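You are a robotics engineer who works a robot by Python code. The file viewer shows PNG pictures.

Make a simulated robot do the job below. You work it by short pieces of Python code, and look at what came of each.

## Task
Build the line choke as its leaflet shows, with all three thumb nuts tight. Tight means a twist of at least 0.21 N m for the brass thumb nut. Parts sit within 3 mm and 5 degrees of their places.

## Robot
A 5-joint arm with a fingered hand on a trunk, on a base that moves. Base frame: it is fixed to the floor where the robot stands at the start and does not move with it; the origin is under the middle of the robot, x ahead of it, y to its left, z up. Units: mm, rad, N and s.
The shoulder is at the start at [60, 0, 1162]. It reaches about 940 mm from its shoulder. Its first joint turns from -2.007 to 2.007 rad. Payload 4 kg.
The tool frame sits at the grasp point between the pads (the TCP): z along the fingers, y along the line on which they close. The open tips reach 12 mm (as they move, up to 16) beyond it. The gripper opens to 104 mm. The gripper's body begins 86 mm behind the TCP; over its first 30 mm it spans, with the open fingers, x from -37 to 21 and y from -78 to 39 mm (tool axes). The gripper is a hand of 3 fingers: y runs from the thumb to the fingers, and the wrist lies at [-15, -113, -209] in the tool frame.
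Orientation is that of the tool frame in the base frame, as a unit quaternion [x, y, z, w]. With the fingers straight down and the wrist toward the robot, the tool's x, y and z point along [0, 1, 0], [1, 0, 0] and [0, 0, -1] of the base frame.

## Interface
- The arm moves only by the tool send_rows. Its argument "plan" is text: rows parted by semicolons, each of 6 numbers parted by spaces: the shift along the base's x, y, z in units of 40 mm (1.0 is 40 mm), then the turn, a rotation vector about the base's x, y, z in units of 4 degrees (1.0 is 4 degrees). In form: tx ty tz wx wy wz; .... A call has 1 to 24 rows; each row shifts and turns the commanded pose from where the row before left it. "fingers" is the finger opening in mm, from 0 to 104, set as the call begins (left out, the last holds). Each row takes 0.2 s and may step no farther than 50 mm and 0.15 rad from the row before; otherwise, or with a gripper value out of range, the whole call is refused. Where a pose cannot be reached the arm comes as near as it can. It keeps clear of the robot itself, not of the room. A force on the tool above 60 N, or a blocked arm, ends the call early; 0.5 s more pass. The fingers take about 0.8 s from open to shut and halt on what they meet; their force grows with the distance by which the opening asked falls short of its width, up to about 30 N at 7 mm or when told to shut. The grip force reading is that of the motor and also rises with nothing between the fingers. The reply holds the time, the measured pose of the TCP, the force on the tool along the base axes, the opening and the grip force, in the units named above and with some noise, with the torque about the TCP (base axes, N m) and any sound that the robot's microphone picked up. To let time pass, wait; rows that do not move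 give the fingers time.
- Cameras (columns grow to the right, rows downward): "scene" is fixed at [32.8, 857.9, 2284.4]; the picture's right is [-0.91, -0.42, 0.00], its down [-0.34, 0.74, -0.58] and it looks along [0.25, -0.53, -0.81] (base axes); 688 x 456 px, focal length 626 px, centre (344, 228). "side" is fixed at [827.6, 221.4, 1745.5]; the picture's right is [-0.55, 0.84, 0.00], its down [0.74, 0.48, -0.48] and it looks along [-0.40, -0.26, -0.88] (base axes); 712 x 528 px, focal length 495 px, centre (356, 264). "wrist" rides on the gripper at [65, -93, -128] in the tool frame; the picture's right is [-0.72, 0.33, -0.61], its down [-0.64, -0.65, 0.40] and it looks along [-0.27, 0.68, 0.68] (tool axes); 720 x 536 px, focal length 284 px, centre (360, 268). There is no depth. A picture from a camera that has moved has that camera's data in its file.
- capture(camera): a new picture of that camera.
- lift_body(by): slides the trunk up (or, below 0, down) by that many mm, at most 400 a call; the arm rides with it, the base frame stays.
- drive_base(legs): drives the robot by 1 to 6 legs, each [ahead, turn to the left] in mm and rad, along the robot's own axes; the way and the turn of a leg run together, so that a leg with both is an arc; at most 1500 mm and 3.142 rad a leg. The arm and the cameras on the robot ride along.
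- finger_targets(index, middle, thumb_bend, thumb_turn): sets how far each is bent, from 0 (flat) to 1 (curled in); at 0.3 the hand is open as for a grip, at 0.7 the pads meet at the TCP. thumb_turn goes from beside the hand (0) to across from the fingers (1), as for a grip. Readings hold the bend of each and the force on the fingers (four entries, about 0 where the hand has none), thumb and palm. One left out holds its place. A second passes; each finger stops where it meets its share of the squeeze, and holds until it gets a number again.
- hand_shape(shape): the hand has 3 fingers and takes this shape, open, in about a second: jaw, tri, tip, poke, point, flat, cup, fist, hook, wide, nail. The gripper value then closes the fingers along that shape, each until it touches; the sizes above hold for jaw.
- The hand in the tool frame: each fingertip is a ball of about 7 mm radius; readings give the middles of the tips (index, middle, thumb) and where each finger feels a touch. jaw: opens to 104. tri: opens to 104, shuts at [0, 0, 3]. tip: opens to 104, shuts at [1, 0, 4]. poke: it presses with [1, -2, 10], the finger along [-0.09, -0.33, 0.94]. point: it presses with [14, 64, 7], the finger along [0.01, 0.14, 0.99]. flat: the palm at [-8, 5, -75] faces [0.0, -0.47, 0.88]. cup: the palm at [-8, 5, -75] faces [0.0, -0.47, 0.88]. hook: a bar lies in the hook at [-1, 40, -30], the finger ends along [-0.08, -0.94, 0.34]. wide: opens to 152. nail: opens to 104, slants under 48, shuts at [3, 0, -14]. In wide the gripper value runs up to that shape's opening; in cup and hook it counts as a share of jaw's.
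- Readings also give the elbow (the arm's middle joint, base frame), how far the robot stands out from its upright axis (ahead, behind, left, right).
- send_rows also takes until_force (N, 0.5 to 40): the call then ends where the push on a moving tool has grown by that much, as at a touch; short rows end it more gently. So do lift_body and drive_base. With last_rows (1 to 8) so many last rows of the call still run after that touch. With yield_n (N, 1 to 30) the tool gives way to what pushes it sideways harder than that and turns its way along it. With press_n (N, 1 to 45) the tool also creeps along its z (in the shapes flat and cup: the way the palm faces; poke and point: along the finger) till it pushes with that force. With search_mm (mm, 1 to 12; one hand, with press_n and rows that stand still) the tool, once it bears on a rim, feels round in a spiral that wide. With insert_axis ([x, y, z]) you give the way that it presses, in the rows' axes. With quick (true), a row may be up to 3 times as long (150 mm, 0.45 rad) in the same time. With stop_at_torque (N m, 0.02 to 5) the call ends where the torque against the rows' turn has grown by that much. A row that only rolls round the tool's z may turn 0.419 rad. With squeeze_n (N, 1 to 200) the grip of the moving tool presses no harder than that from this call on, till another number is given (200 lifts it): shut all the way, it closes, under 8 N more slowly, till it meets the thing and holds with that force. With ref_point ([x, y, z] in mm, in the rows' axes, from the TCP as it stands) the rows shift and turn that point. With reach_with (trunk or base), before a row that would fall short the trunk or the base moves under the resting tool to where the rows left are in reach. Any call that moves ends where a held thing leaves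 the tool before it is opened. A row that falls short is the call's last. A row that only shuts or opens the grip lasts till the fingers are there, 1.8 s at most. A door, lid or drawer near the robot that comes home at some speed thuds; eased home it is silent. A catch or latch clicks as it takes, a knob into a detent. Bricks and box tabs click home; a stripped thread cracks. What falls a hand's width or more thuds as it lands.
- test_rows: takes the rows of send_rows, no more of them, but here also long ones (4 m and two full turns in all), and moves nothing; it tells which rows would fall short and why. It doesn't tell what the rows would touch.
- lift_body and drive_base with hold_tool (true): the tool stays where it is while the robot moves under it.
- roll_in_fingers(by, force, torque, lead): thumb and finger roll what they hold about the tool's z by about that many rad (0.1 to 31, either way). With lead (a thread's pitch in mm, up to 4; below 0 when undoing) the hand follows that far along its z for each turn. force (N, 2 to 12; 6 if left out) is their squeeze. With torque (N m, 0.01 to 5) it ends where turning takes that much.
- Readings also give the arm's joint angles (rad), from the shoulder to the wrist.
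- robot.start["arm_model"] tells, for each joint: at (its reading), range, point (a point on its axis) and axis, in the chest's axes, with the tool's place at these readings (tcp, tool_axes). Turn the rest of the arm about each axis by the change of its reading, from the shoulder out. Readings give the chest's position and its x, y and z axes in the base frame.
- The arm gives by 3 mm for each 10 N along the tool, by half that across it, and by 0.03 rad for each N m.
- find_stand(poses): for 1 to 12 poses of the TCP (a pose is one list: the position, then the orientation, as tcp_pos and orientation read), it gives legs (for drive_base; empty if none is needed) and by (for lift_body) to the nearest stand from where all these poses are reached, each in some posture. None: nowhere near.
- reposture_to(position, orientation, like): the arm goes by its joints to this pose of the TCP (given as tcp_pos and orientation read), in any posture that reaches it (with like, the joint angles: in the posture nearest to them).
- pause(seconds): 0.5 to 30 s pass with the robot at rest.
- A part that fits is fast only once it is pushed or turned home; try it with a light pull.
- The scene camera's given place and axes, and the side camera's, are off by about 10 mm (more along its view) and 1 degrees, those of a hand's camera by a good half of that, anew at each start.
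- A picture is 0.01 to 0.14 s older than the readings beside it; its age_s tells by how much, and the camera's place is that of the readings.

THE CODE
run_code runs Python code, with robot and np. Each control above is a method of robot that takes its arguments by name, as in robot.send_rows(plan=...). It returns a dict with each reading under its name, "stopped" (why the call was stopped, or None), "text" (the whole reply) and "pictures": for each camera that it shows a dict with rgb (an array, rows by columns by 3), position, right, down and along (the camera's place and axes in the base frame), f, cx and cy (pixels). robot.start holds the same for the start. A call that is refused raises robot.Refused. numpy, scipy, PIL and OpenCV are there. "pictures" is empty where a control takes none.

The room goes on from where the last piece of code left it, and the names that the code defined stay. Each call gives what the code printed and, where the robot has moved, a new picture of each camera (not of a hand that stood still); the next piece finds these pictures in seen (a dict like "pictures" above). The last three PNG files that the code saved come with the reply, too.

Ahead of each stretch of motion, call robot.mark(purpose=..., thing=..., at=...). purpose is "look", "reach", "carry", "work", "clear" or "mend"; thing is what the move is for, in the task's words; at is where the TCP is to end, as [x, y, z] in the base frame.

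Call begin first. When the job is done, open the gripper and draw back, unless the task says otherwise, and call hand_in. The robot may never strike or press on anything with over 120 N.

Request:
begin()

```text
The code runs in /workdir/runs/start0.
time_s: 0.0
tcp_pos: [294.6, -577.8, 1019.5]
orientation: [0.983, 0.183, -0.001, 0.0]
ft_force: [-0.7, 0.8, 0.2]
ft_torque: [0.03, 0.01, -0.02]
width: 103.6
gripper_force: 0.0
shape: jaw
bend: [0.3, 0.3, 0.3, 0.97]
finger forces: [0.1, 0.0, 0.0, 0.1, 0.1, 0.1]
fingertips: [[6.0, 58.0, 1.8], [-11.4, 59.4, 4.2], [0.0, -58.5, 1.4]]
joint angles: [1.21, 0.569, 0.0, 1.7, 0.0, 0.227, -0.007]
elbow: [133.3, -201.3, 1424.1]
trunk travel left (down, up): [-675.0, 315.0]
robot x, y, heading: [-0.5, 1.7, 0.001]
stands out: [334.0, 286.0, 326.0, 656.0]
chest position: [-0.8, -0.7, 1162.0]
chest axes: [[1.0, 0.0, 0.0], [0.0, 1.0, 0.0001], [0.0, -0.0001, 1.0]]
at 0 s; pictures: scene, wrist, side
```

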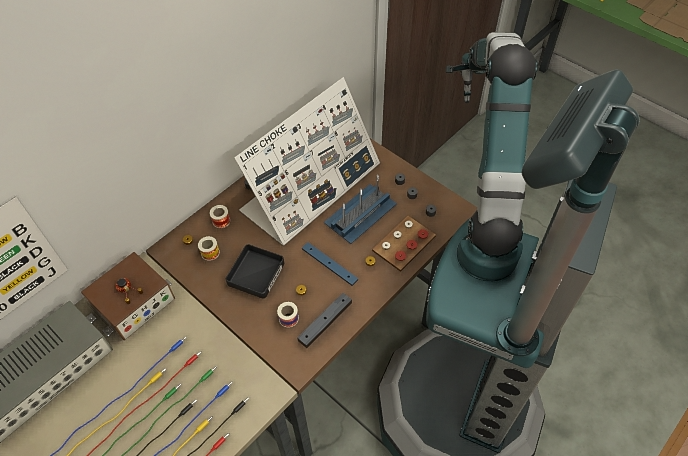

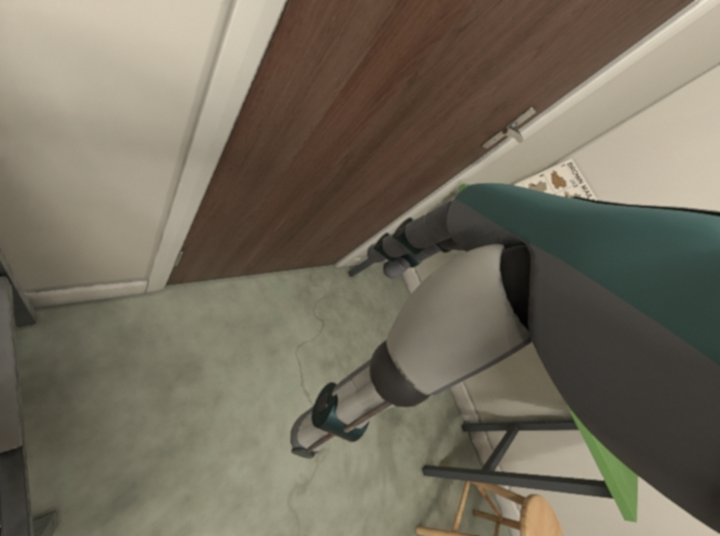

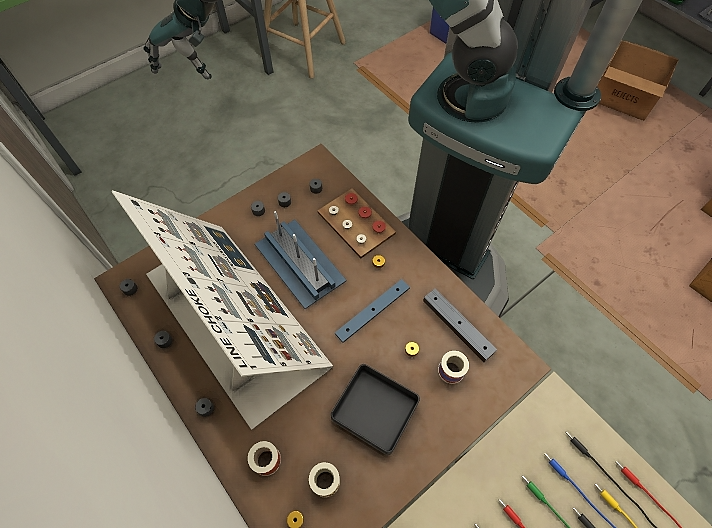

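```python
from PIL import Image
import os, json
print(os.getcwd())
print({k:(v if k!='pictures' else None) for k,v in robot.start.items()})
P0=robot.start['pictures']
for k,v in P0.items():
    print(k,{a:b for a,b in v.items() if a!='rgb'})
def crop(rgb,box,s,name):
    im=Image.fromarray(np.asarray(rgb).astype(np.uint8)).crop(box)
    im=im.resize((int(im.width*s),int(im.height*s)),Image.LANCZOS); im.save(name); return im
crop(P0['scene']['rgb'],(225,65,395,255),6,'a.png')
crop(P0['side']['rgb'],(100,170,350,400),5,'b.png')
crop(P0['side']['rgb'],(230,160,510,420),4.5,'c.png')
```

```text
/workdir/runs/start0
{'stopped': None, 'text': 'time_s: 0.0\ntcp_pos: [294.6, -577.8, 1019.5]\norientation: [0.983, 0.183, -0.001, 0.0]\nft_force: [-0.7, 0.8, 0.2]\nft_torque: [0.03, 0.01, -0.02]\nwidth: 103.6\ngripper_force: 0.0\nshape: jaw\nbend: [0.3, 0.3, 0.3, 0.97]\nfinger forces: [0.1, 0.0, 0.0, 0.1, 0.1, 0.1]\nfingertips: [[6.0, 58.0, 1.8], [-11.4, 59.4, 4.2], [0.0, -58.5, 1.4]]\njoint angles: [1.21, 0.569, 0.0, 1.7, 0.0, 0.227, -0.007]\nelbow: [133.3, -201.3, 1424.1]\ntrunk travel left (down, up): [-675.0, 315.0]\nrobot x, y, heading: [-0.5, 1.7, 0.001]\nstands out: [334.0, 286.0, 326.0, 656.0]\nchest position: [-0.8, -0.7, 1162.0]\nchest axes: [[1.0, 0.0, 0.0], [0.0, 1.0, 0.0001], [0.0, -0.0001, 1.0]]', 'time_s': 0.0, 'tcp_pos': [294.6, -577.8, 1019.5], 'orientation': [0.983, 0.183, -0.001, 0.0], 'ft_force': [-0.7, 0.8, 0.2], 'ft_torque': [0.03, 0.01, -0.02], 'width': 103.6, 'gripper_force': 0.0, 'shape': 'jaw', 'bend': [0.3, 0.3, 0.3, 0.97], 'finger forces': [0.1, 0.0, 0.0, 0.1, 0.1, 0.1], 'fingertips': [[6.0, 58.0, 1.8], [-11.4, 59.4, 4.2], [0.0, -58.5, 1.4]], 'joint angles': [1.21, 0.569, 0.0, 1.7, 0.0, 0.227, -0.007], 'elbow': [133.3, -201.3, 1424.1], 'trunk travel left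 (down, up)': [-675.0, 315.0], 'robot x, y, heading': [-0.5, 1.7, 0.001], 'stands out': [334.0, 286.0, 326.0, 656.0], 'chest position': [-0.8, -0.7, 1162.0], 'chest axes': [[1.0, 0.0, 0.0], [0.0, 1.0, 0.0001], [0.0, -0.0001, 1.0]], 'pictures': None, 'arm_model': {'at': [1.20882, 0.56863, 0.0, 1.69978, 0.0, 0.22759, -0.00716], 'range': [[-1.95477, 1.95477], [-0.31416, 2.70526], [0.0, 0.0], [0.03491, 2.56563], [0.0, 0.0], [-2.00713, 2.00713], [-3.00197, 3.00197]], 'point': [[60.0, 0.1, -99.9], [60.0, 0.1, 0.1], [79.4, -51.2, 85.9], [135.8, -200.2, 265.9], [175.1, -304.0, 221.7], [240.6, -476.9, 66.8], [255.5, -516.3, 10.9]], 'axis': [[0.0, -0.0001, -1.0], [0.9352, 0.3541, 0.0], [0.0, 0.0, 0.0], [0.9352, 0.3541, 0.0], [0.0, 0.0, 0.0], [0.9352, 0.3541, 0.0], [0.2131, -0.5629, -0.7986]], 'slides': [False, False, False, False, False, False, False], 'tcp': [294.6, -577.7, -142.5], 'tool_axes': [[0.9331, 0.3595, -0.0044], [0.3595, -0.9332, 0.0], [-0.0041, -0.0016, -1.0]]}}
scene {'position': array([  32.8,  857.9, 2284.4]), 'right': array([-0.9057, -0.4238,  0.    ]), 'down': array([-0.3442,  0.7356, -0.5835]), 'along': array([ 0.2473, -0.5285, -0.8121]), 'f': 626.4, 'cx': 344.0, 'cy': 228.0, 'age_s': 0.076}
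wrist {'position': array([ 322.8, -468.1, 1146.3]), 'right': array([-0.5519, -0.5619,  0.6162]), 'down': array([-0.8339,  0.379 , -0.4013]), 'along': array([-0.0081, -0.7352, -0.6778]), 'f': 284.5, 'cx': 360.0, 'cy': 268.0, 'age_s': 0.044}
side {'position': array([ 827.6,  221.4, 1745.5]), 'right': array([-0.5472,  0.837 ,  0.    ]), 'down': array([ 0.736 ,  0.4811, -0.4762]), 'along': array([-0.3986, -0.2606, -0.8793]), 'f': 494.8, 'cx': 356.0, 'cy': 264.0, 'age_s': 0.09}
at 0 s; pictures: a.png, b.png, c.png
```

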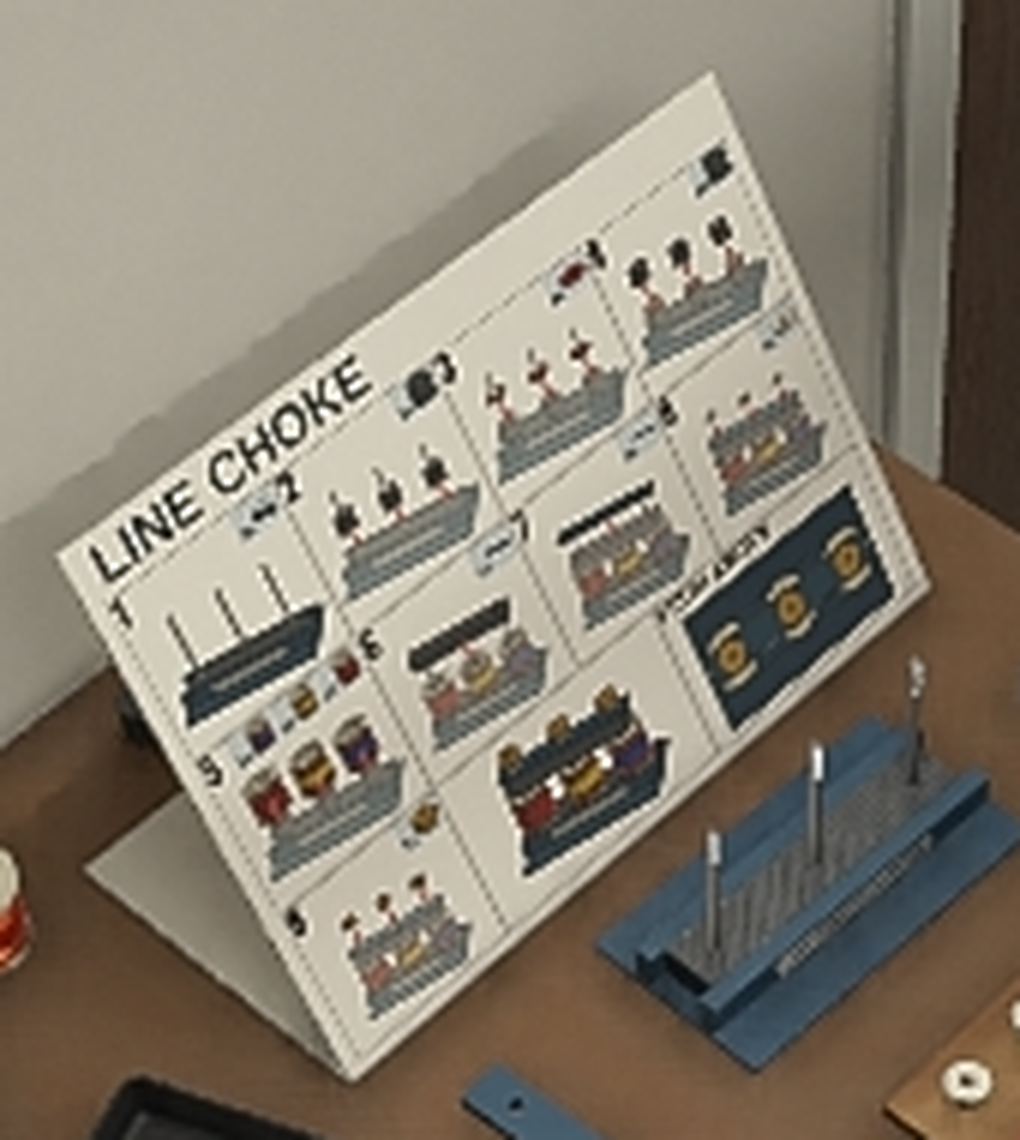

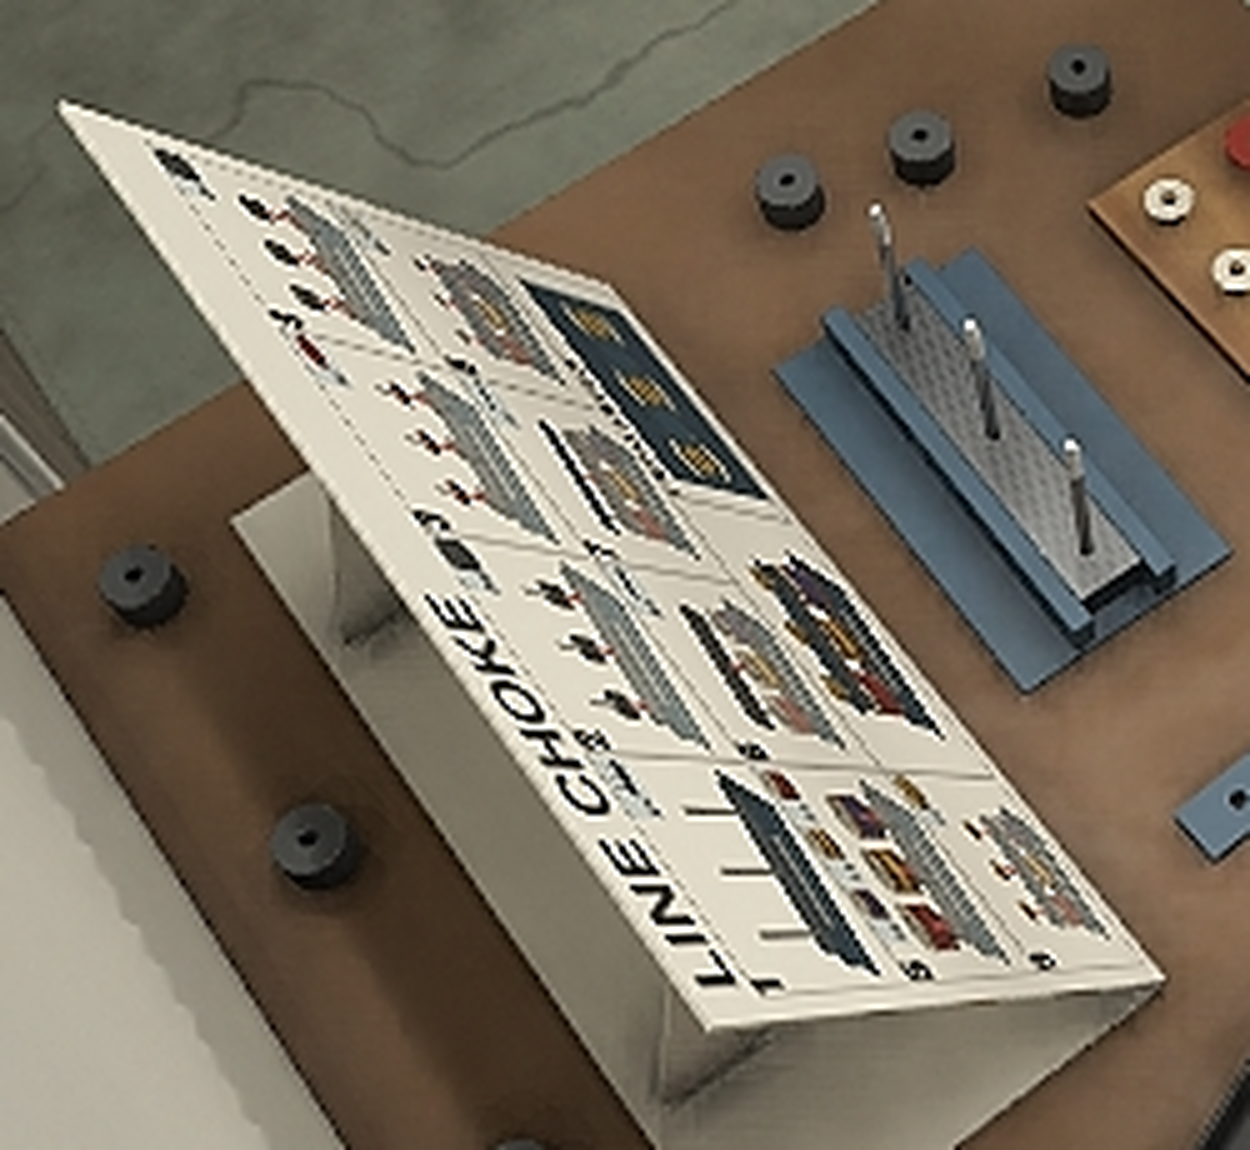

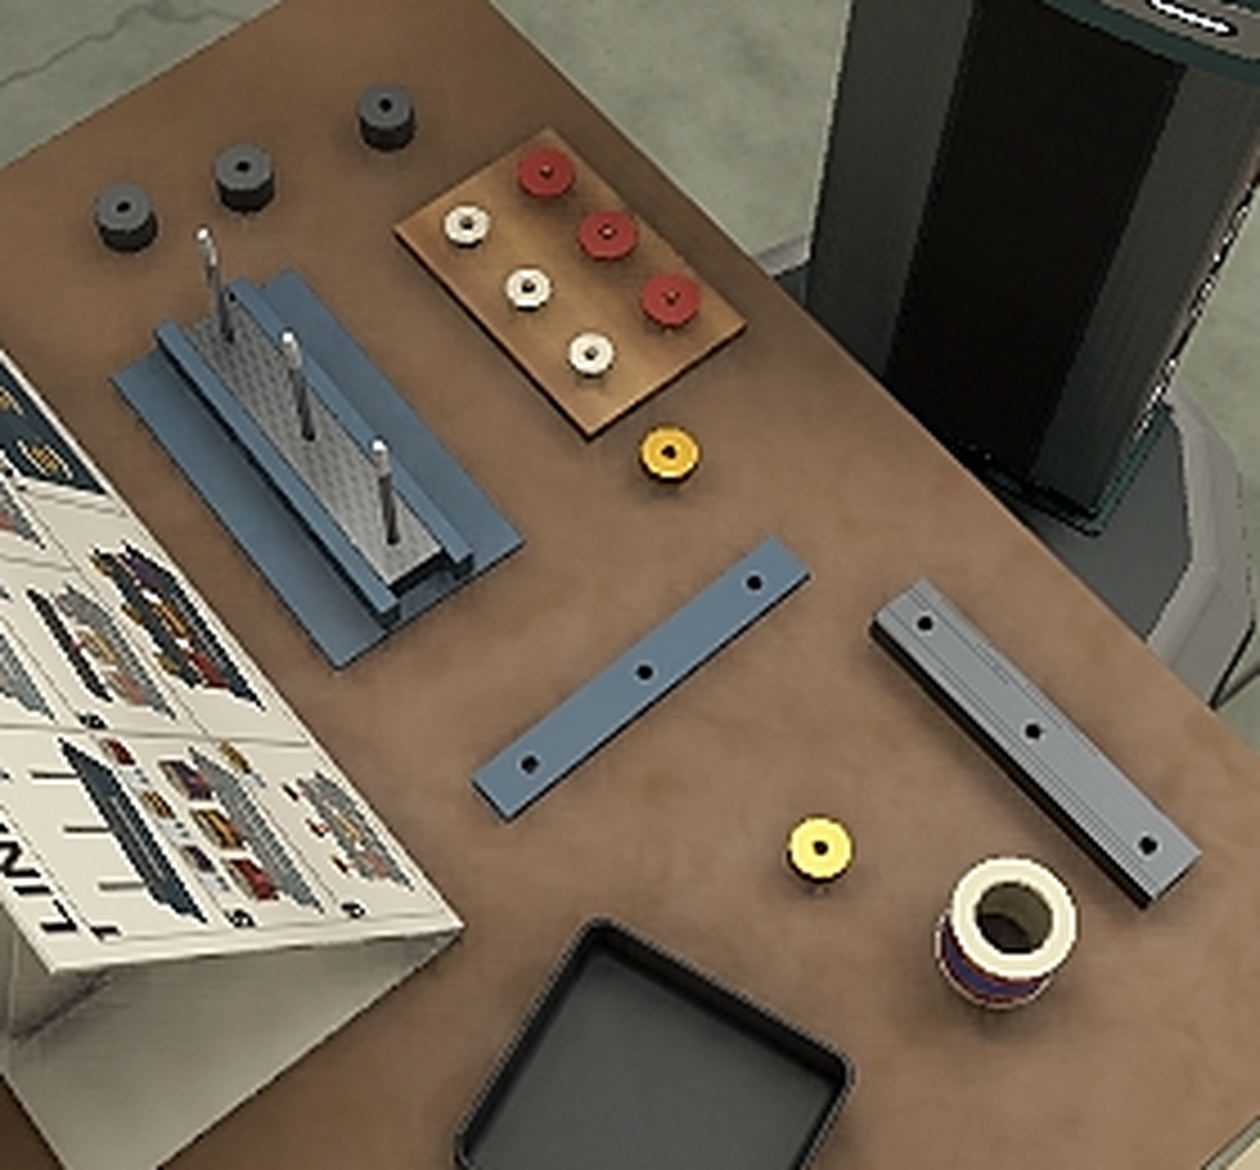

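```python
import cv2
def avg(cam,n=8):
    ims=[];
    for i in range(n):
        r=robot.capture(camera=cam); p=r['pictures'][cam]; ims.append(np.asarray(p['rgb']).astype(float))
    p=dict(p); p['rgb']=np.mean(ims,0); return p
SC=avg('scene',10); SD=avg('side',10)
print(robot.capture(camera='side')['text'])
src=np.float32([[225+57/6,65+553/6],[225+712/6,65+72/6],[225+930/6,65+590/6],[225+350/6,65+1080/6]])
W,H=1400,1000
M=cv2.getPerspectiveTransform(src-0.5,np.float32([[0,0],[W,0],[W,H],[0,H]]))
Image.fromarray(np.clip(cv2.warpPerspective(SC['rgb'],M,(W,H),flags=cv2.INTER_CUBIC),0,255).astype(np.uint8)).save('a.png')
src=np.float32([[100+707/5,170+1030/5],[100+60/5,170+102/5],[100+612/5,170+283/5],[100+1165/5,170+978/5]])
M=cv2.getPerspectiveTransform(src-0.5,np.float32([[0,0],[W,0],[W,H],[0,H]]))
Image.fromarray(np.clip(cv2.warpPerspective(SD['rgb'],M,(W,H),flags=cv2.INTER_CUBIC),0,255).astype(np.uint8)).save('b.png')
crop(np.clip(SC['rgb'],0,255),(160,150,480,380),4,'c.png')
```

```text
taken
at 0 s; pictures: a.png, b.png, c.png
```

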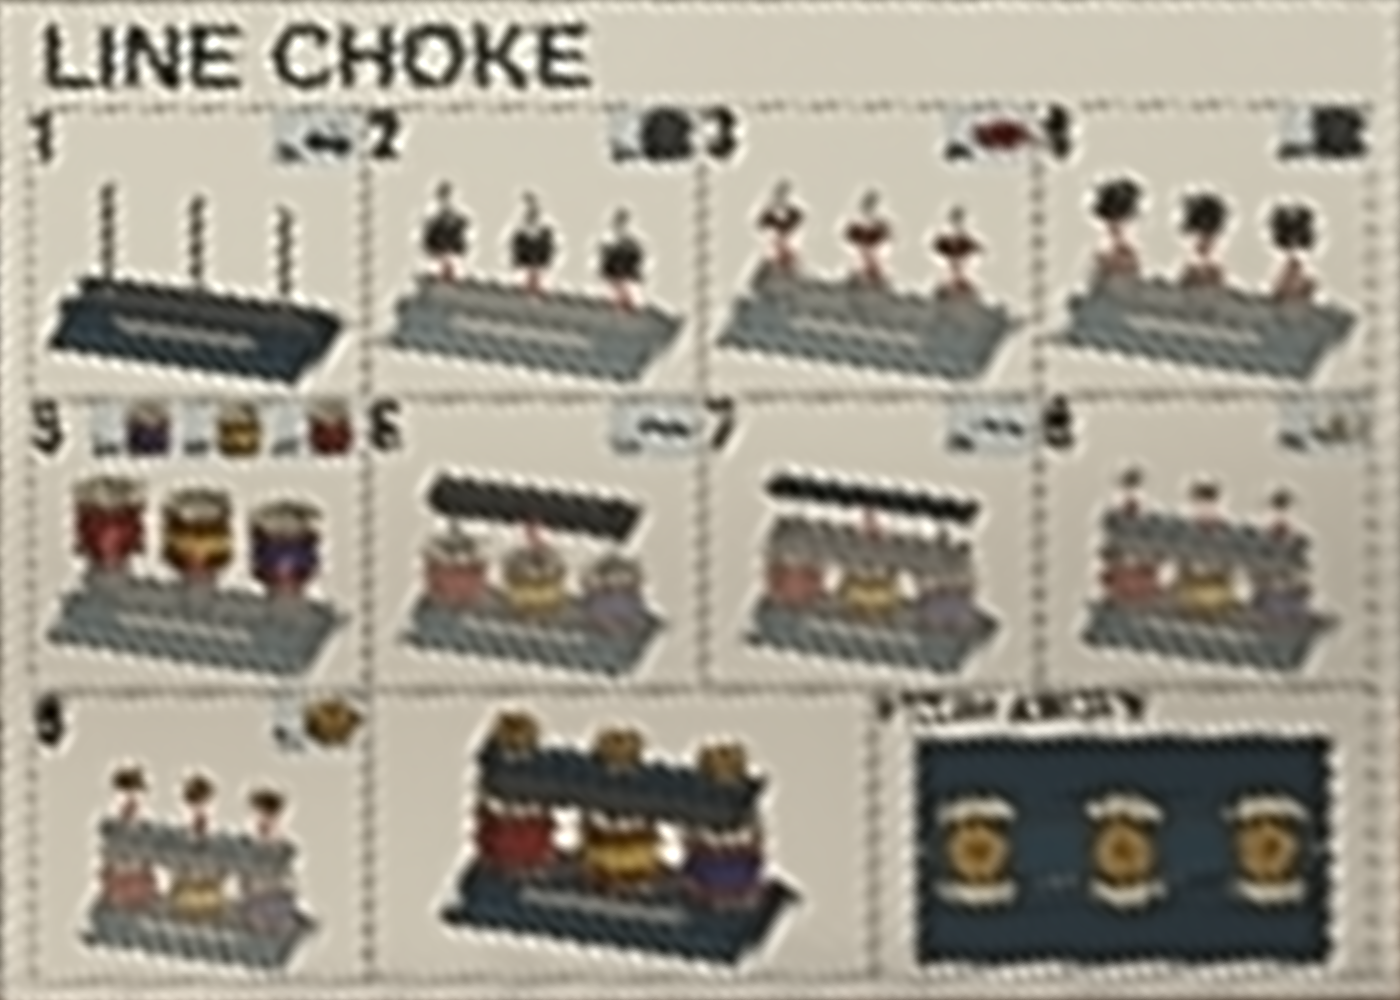

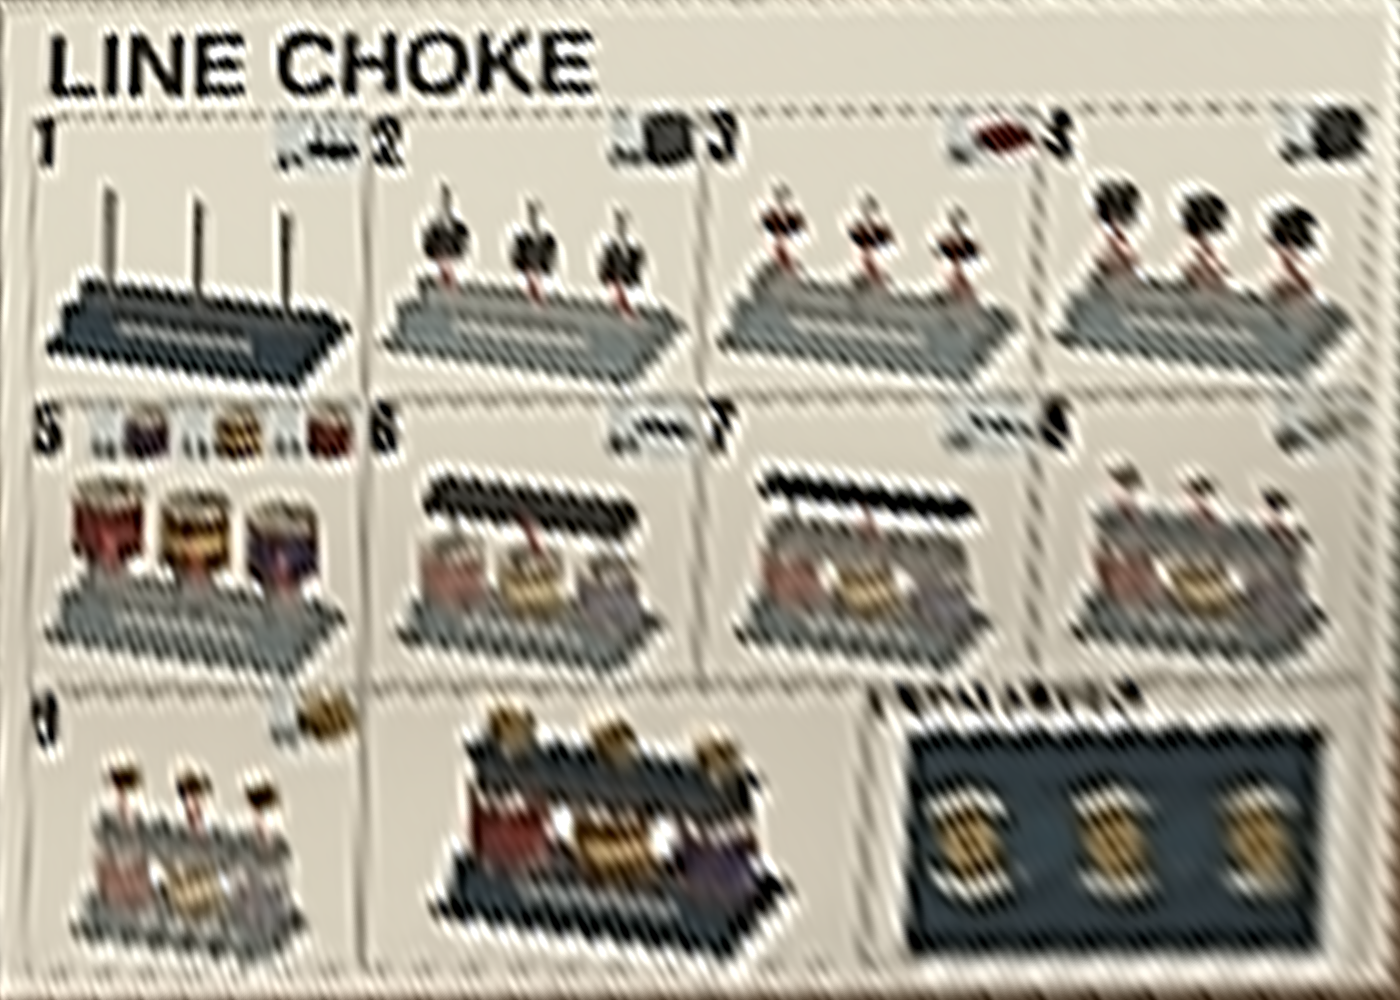

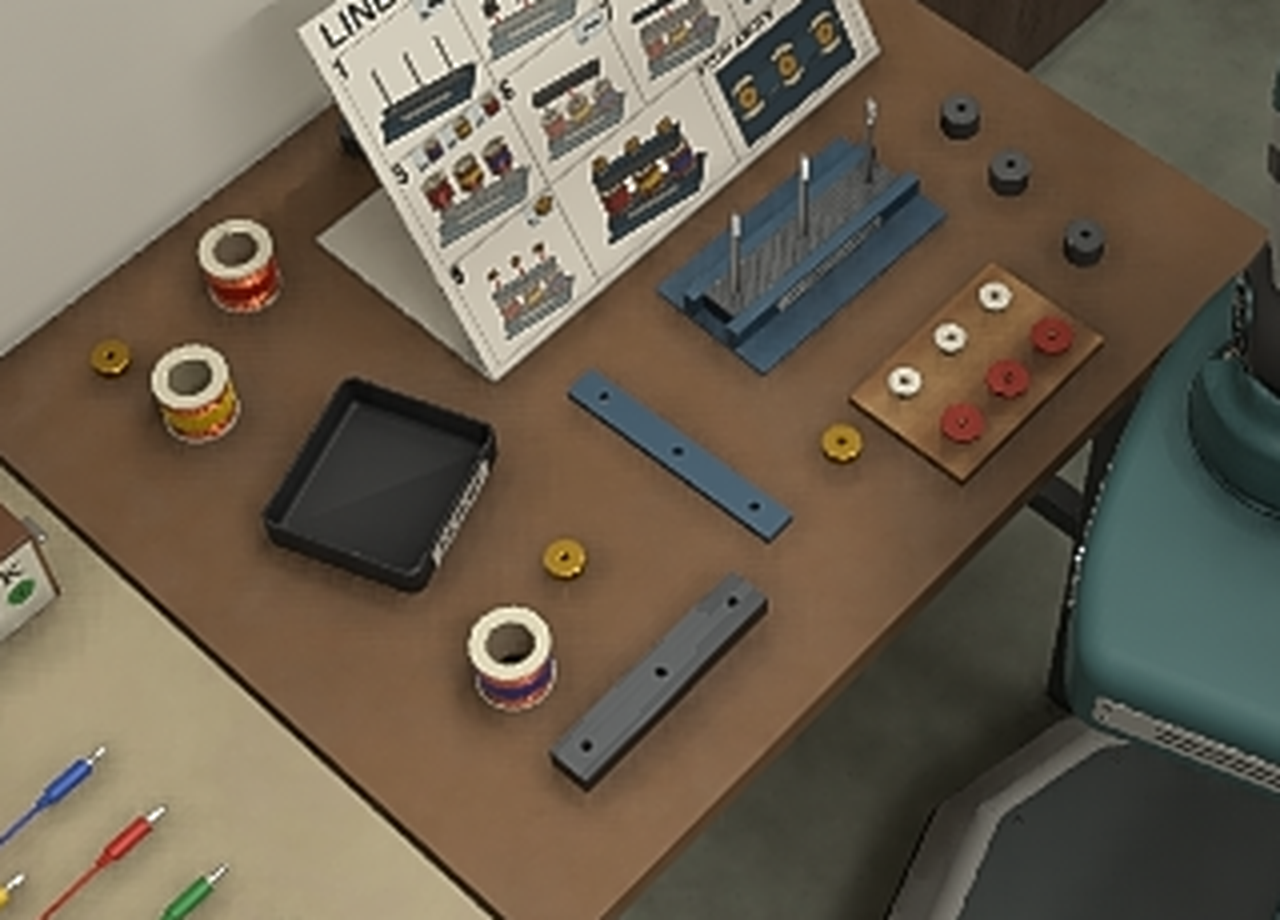

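```python
from scipy.spatial.transform import Rotation as Rot
from scipy.optimize import least_squares
np.set_printoptions(precision=2,suppress=True,linewidth=160)
def ray(c,u,v):
    d=np.array(c['along'])+np.array(c['right'])*(u-c['cx'])/c['f']+np.array(c['down'])*(v-c['cy'])/c['f']
    return np.array(c['position'],float),d/np.linalg.norm(d)
def proj(c,p):
    q=np.asarray(p,float)-np.array(c['position']); z=q@np.array(c['along'])
    return np.stack([c['cx']+c['f']*(q@np.array(c['right']))/z, c['cy']+c['f']*(q@np.array(c['down']))/z],-1)
def onz(c,u,v,z):
    o,d=ray(c,u,v); return o+d*(z-o[2])/d[2]
def tri(obs):
    A=np.zeros((3,3));b=np.zeros(3)
    for c,u,v in obs:
        o,d=ray(c,u,v); M=np.eye(3)-np.outer(d,d); A+=M;b+=M@o
    p=np.linalg.solve(A,b); return p,[proj(c,p)-np.array([u,v]) for c,u,v in obs]
sc={'fA':(960,108),'fB':(1011,164),'fC':(1085,234),'w1':(995,296),'w2':(950,337),'w3':(905,381),'r1':(1052,336),'r2':(1009,378),'r3':(962,423),
'n1':(842,441),'n2':(565,557),'b1':(604,397),'b2':(678,451),'b3':(755,507),'y1':(732,602),'y2':(661,672),'y3':(587,746),'cp':(511,643),
't1':(871,101),'t2':(805,158),'t3':(736,217),'s1':(871,180),'s2':(805,233),'s3':(737,292),'bc1':(763,373),'bc2':(659,291),'bc3':(947,214),'k1':(850,399),'k2':(962,478),'k3':(1103,340),'k4':(995,263),'L1':(494,380),'L4':(317,239)}
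sd={'fA':(124,207),'fB':(243,166),'fC':(385,104),'w1':(466,224),'w2':(528,287),'w3':(591,353),'r1':(546,172),'r2':(607,233),'r3':(671,298),
'n1':(669,452),'n2':(820,848),'b1':(529,764),'b2':(645,672),'b3':(754,582),'y1':(925,623),'y2':(1033,731),'y3':(1148,846),'cp':(1014,917),
't1':(204,233),'t2':(289,338),'t3':(380,444),'s1':(230,340),'s2':(309,437),'s3':(393,541),'bc1':(524,541),'bc2':(338,666),'bc3':(290,267),'k1':(589,435),'k2':(746,322),'k3':(548,127),'k4':(395,231),'L1':(463,926)}
OSC={k:(160+v[0]/4,150+v[1]/4) for k,v in sc.items()}
OSD={k:(230+v[0]/4.5,160+v[1]/4.5) for k,v in sd.items()}
OSC.update({'n3':(160+111/4,150+355/4),'cy':(160+191/4,150+376/4),'cr':(160+236/4,150+249/4),'Ltl':(225+57/6,65+553/6),'Ltr':(225+712/6,65+72/6),'Lbr':(225+930/6,65+590/6)})
OSD.update({'n3':(295,519.5),'cy':(324.3,479),'cr':(263.3,457.5),'Ltl':(100+707/5,170+1030/5),'Ltr':(100+60/5,170+102/5),'Lbr':(100+612/5,170+283/5),'L4':(253,428)})
for k in OSD:
    p,e=tri([(SC,*OSC[k]),(SD,*OSD[k])]); print(k,p,e)
crop(np.clip(SD['rgb'],0,255),(80,250,440,528),3.5,'a.png')
```

```text
fA [ 404.16 -326.57  826.73] [array([-1.44,  2.06]), array([-1.86, -2.89])]
fB [ 349.75 -293.36  824.5 ] [array([-1.56,  2.17]), array([-1.87, -3.01])]
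fC [ 276.94 -256.35  822.78] [array([-1.59,  2.16]), array([-1.76, -2.94])]
w1 [ 316.23 -177.76  822.19] [array([-1.51,  1.85]), array([-1.54, -2.66])]
w2 [ 331.67 -129.72  824.06] [array([-1.52,  1.74]), array([-1.47, -2.6 ])]
w3 [346.31 -82.81 822.84] [array([-1.45,  1.57]), array([-1.34, -2.43])]
r1 [ 266.68 -162.43  821.26] [array([-1.6 ,  1.96]), array([-1.57, -2.75])]
r2 [ 281.34 -115.88  821.36] [array([-1.65,  1.9 ]), array([-1.54, -2.75])]
r3 [297.08 -67.72 821.37] [array([-1.53,  1.66]), array([-1.37, -2.5 ])]
n1 [368.33 -23.71 814.57] [array([-1.43,  1.41]), array([-1.23, -2.31])]
n2 [500.4  137.55 813.64] [array([-1.05,  0.75]), array([-0.79, -1.65])]
b1 [536.29   8.69 809.85] [array([-1.  ,  0.83]), array([-0.83, -1.67])]
b2 [469.63  27.52 809.1 ] [array([-1.19,  1.02]), array([-0.98, -1.93])]
b3 [402.43  45.29 807.27] [array([-1.25,  1.1 ]), array([-1.01, -1.96])]
y1 [382.63 123.89 818.04] [array([-1.17,  0.95]), array([-0.9 , -1.77])]
y2 [402.67 189.97 817.69] [array([-1.14,  0.84]), array([-0.84, -1.68])]
y3 [422.65 256.82 816.69] [array([-1.11,  0.74]), array([-0.81, -1.63])]
cp [492.96 223.2  843.58] [array([-0.92,  0.59]), array([-0.68, -1.42])]
t1 [ 439.77 -230.15  921.62] [array([-1.23,  1.7 ]), array([-1.61, -2.56])]
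t2 [ 462.17 -166.06  918.29] [array([-1.18,  1.46]), array([-1.39, -2.33])]
t3 [ 484.04 -100.63  917.46] [array([-0.89,  0.99]), array([-0.96, -1.69])]
s1 [ 437.9  -233.44  827.63] [array([-1.55,  1.95]), array([-1.77, -2.94])]
s2 [ 461.6  -167.43  829.49] [array([-1.44,  1.64]), array([-1.51, -2.63])]
s3 [ 484.62 -101.59  827.12] [array([-1.15,  1.18]), array([-1.11, -2.02])]
bc1 [443.63 -56.76 808.4 ] [array([-1.29,  1.26]), array([-1.15, -2.16])]
bc2 [543.11 -92.55 806.22] [array([-1.09,  1.04]), array([-1.01, -1.91])]
bc3 [ 379.02 -243.13  808.18] [array([-1.38,  1.77]), array([-1.55, -2.56])]
k1 [378.62 -62.47 808.21] [array([-1.32,  1.35]), array([-1.18, -2.17])]
k2 [282.21 -32.63 810.24] [array([-1.62,  1.69]), array([-1.39, -2.56])]
k3 [ 234.26 -182.96  808.77] [array([-1.65,  2.07]), array([-1.62, -2.83])]
k4 [ 330.45 -213.86  807.53] [array([-1.88,  2.35]), array([-1.96, -3.35])]
L1 [613.78  26.8  808.62] [array([-0.68,  0.51]), array([-0.54, -1.17])]
n3 [867.71 125.73 816.07] [array([-0.15,  0.06]), array([-0.1 , -0.32])]
cy [790.61 133.25 846.75] [array([-0.44,  0.21]), array([-0.29, -0.85])]
cr [819.72  26.98 848.79] [array([-0.51,  0.29]), array([-0.36, -1.  ])]
Ltl [ 755.44  -15.08 1071.81] [array([-0.19,  0.15]), array([-0.23, -0.45])]
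Ltr [ 627.76 -405.53 1073.89] [array([-0.86,  1.94]), array([-2.57, -2.9 ])]
Lbr [ 485.26 -365.09  811.98] [array([-1.21,  1.77]), array([-1.7 , -2.53])]
L4 [790.2  -27.66 812.3 ] [array([-0.4 ,  0.26]), array([-0.31, -0.76])]
at 0 s; pictures: a.png
```

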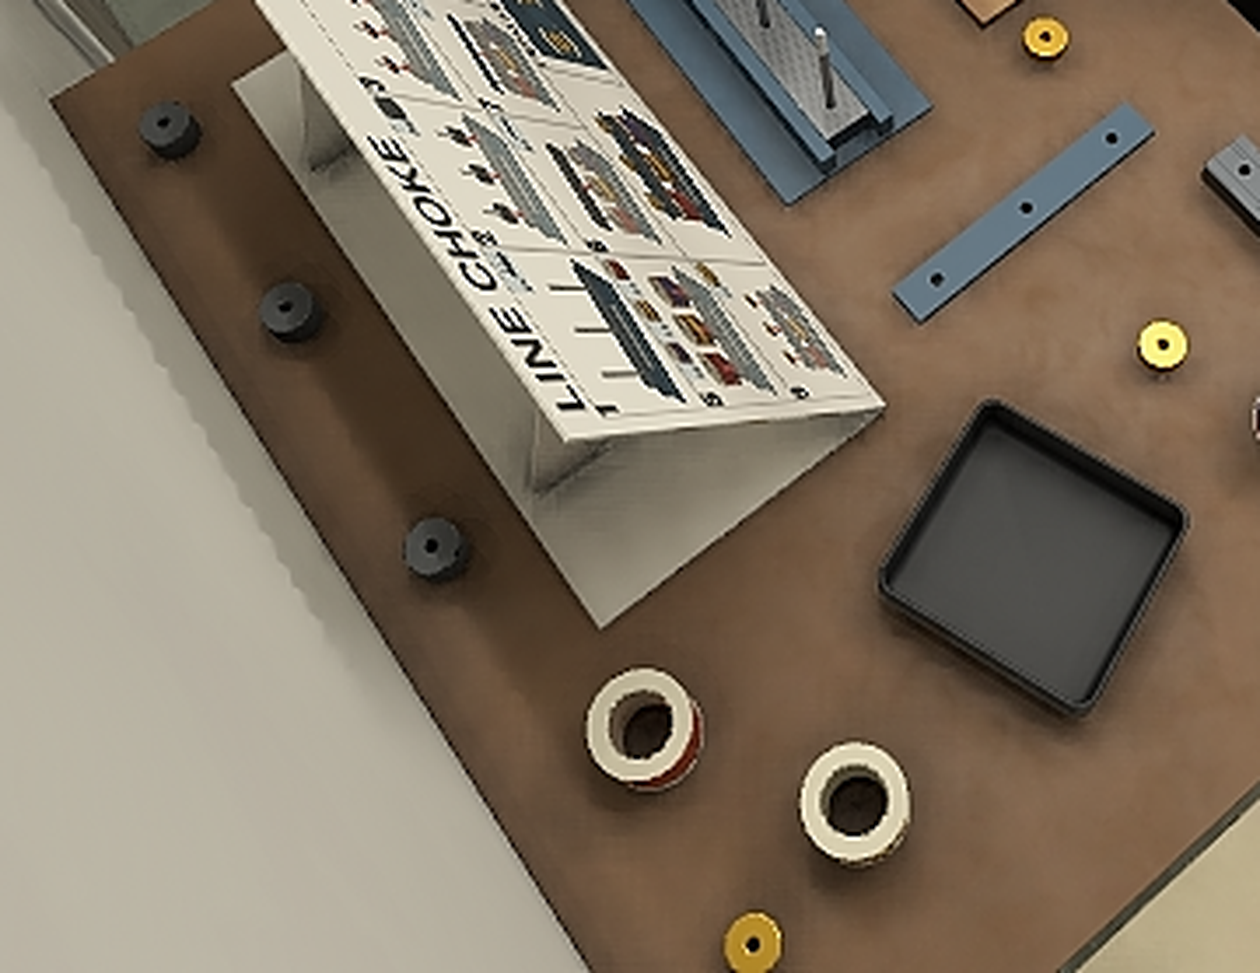

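```python
crop(np.clip(SC['rgb'],0,255),(300,0,688,456),3,'a.png')
crop(np.clip(SD['rgb'],0,255),(0,0,400,330),3.2,'b.png')
crop(np.clip(SD['rgb'],0,255),(360,0,712,400),3,'c.png')
th=np.radians(-18.1); V=np.array([np.cos(th),np.sin(th),0]); U=np.array([-np.sin(th),np.cos(th),0])
def uv(p): p=np.asarray(p,float); return np.array([p[:2]@U[:2],p[:2]@V[:2],p[2] if len(p)>2 else 0])
for n,(a,b),z in [('fD',(80+164/3.5,250+123/3.5),826),('fE',(80+286/3.5,250+306/3.5),826),('fF',(80+431/3.5,250+546/3.5),826),('farR',(80+51/3.5,250+100/3.5),807),('faredge',(80+590/3.5,250+970/3.5),807),('nearR',(321,144.5),807),('nearL',(552,370),807),('footR',(80+232/3.5,250+82/3.5),808),('footL',(253,428),808),('gusL',(80+530/3.5,250+495/3.5),808),('gusR',(80+310/3.5,250+172/3.5),808)]:
    p=onz(SD,a,b,z); print(n,p,uv(p))
for k in ['Ltl','Ltr','Lbr','L1','t1','t2','t3','cr','cy','n3','cp','y1','y2','y3','b1','b2','b3','fA','fB','fC','r1','r3','w1','w3','n1','n2']:
    p,e=tri([(SC,*OSC[k]),(SD,*OSD[k])]); print(k,uv(p))
```

```text
fD [ 711.35 -420.11  826.  ] [-178.32  806.67  826.  ]
fE [ 755.47 -279.85  826.  ] [-31.29 805.03 826.  ]
fF [ 811.01 -123.52  826.  ] [134.55 809.25 826.  ]
farR [ 735.35 -502.09  807.  ] [-248.79  854.95  807.  ]
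faredge [920.1   66.88 807.  ] [349.42 853.79 807.  ]
nearR [ 167.41 -313.98  807.  ] [-246.43  256.67  807.  ]
nearL [389.88 387.82 807.  ] [489.76 250.1  807.  ]
footR [ 666.51 -418.3   808.  ] [-190.54  763.48  808.  ]
footL [790.77 -27.52 808.  ] [219.51 760.19 808.  ]
gusL [ 760.89 -103.68  808.  ] [137.84 755.45 808.  ]
gusR [ 684.84 -336.59  808.  ] [-107.17  755.52  808.  ]
Ltl [ 220.36  722.74 1071.81]
Ltr [-190.44  722.69 1073.89]
Lbr [-196.27  574.67  811.98]
L1 [216.16 575.08 808.62]
t1 [-82.13 489.51 921.62]
t2 [-14.25 490.89 918.29]
t3 [ 54.73 491.35 917.46]
cr [280.32 770.78 848.79]
cy [372.28 710.09 846.75]
n3 [389.08 785.71 816.07]
cp [365.31 399.22 843.58]
y1 [236.63 325.21 818.04]
y2 [305.67 323.73 817.69]
y3 [375.42 321.95 816.69]
b1 [174.87 507.05 809.85]
b2 [172.06 437.84 809.1 ]
b3 [168.08 368.45 807.27]
fA [-184.85  485.61  826.73]
fB [-170.19  423.58  824.5 ]
fC [-157.62  342.88  822.78]
r1 [-71.54 303.94 821.26]
r3 [ 27.92 303.42 821.37]
w1 [-70.72 355.81 822.19]
w3 [ 28.88 354.9  822.84]
n1 [ 91.9  357.47 814.57]
n2 [286.2  432.9  813.64]
at 0 s; pictures: a.png, b.png, c.png
```

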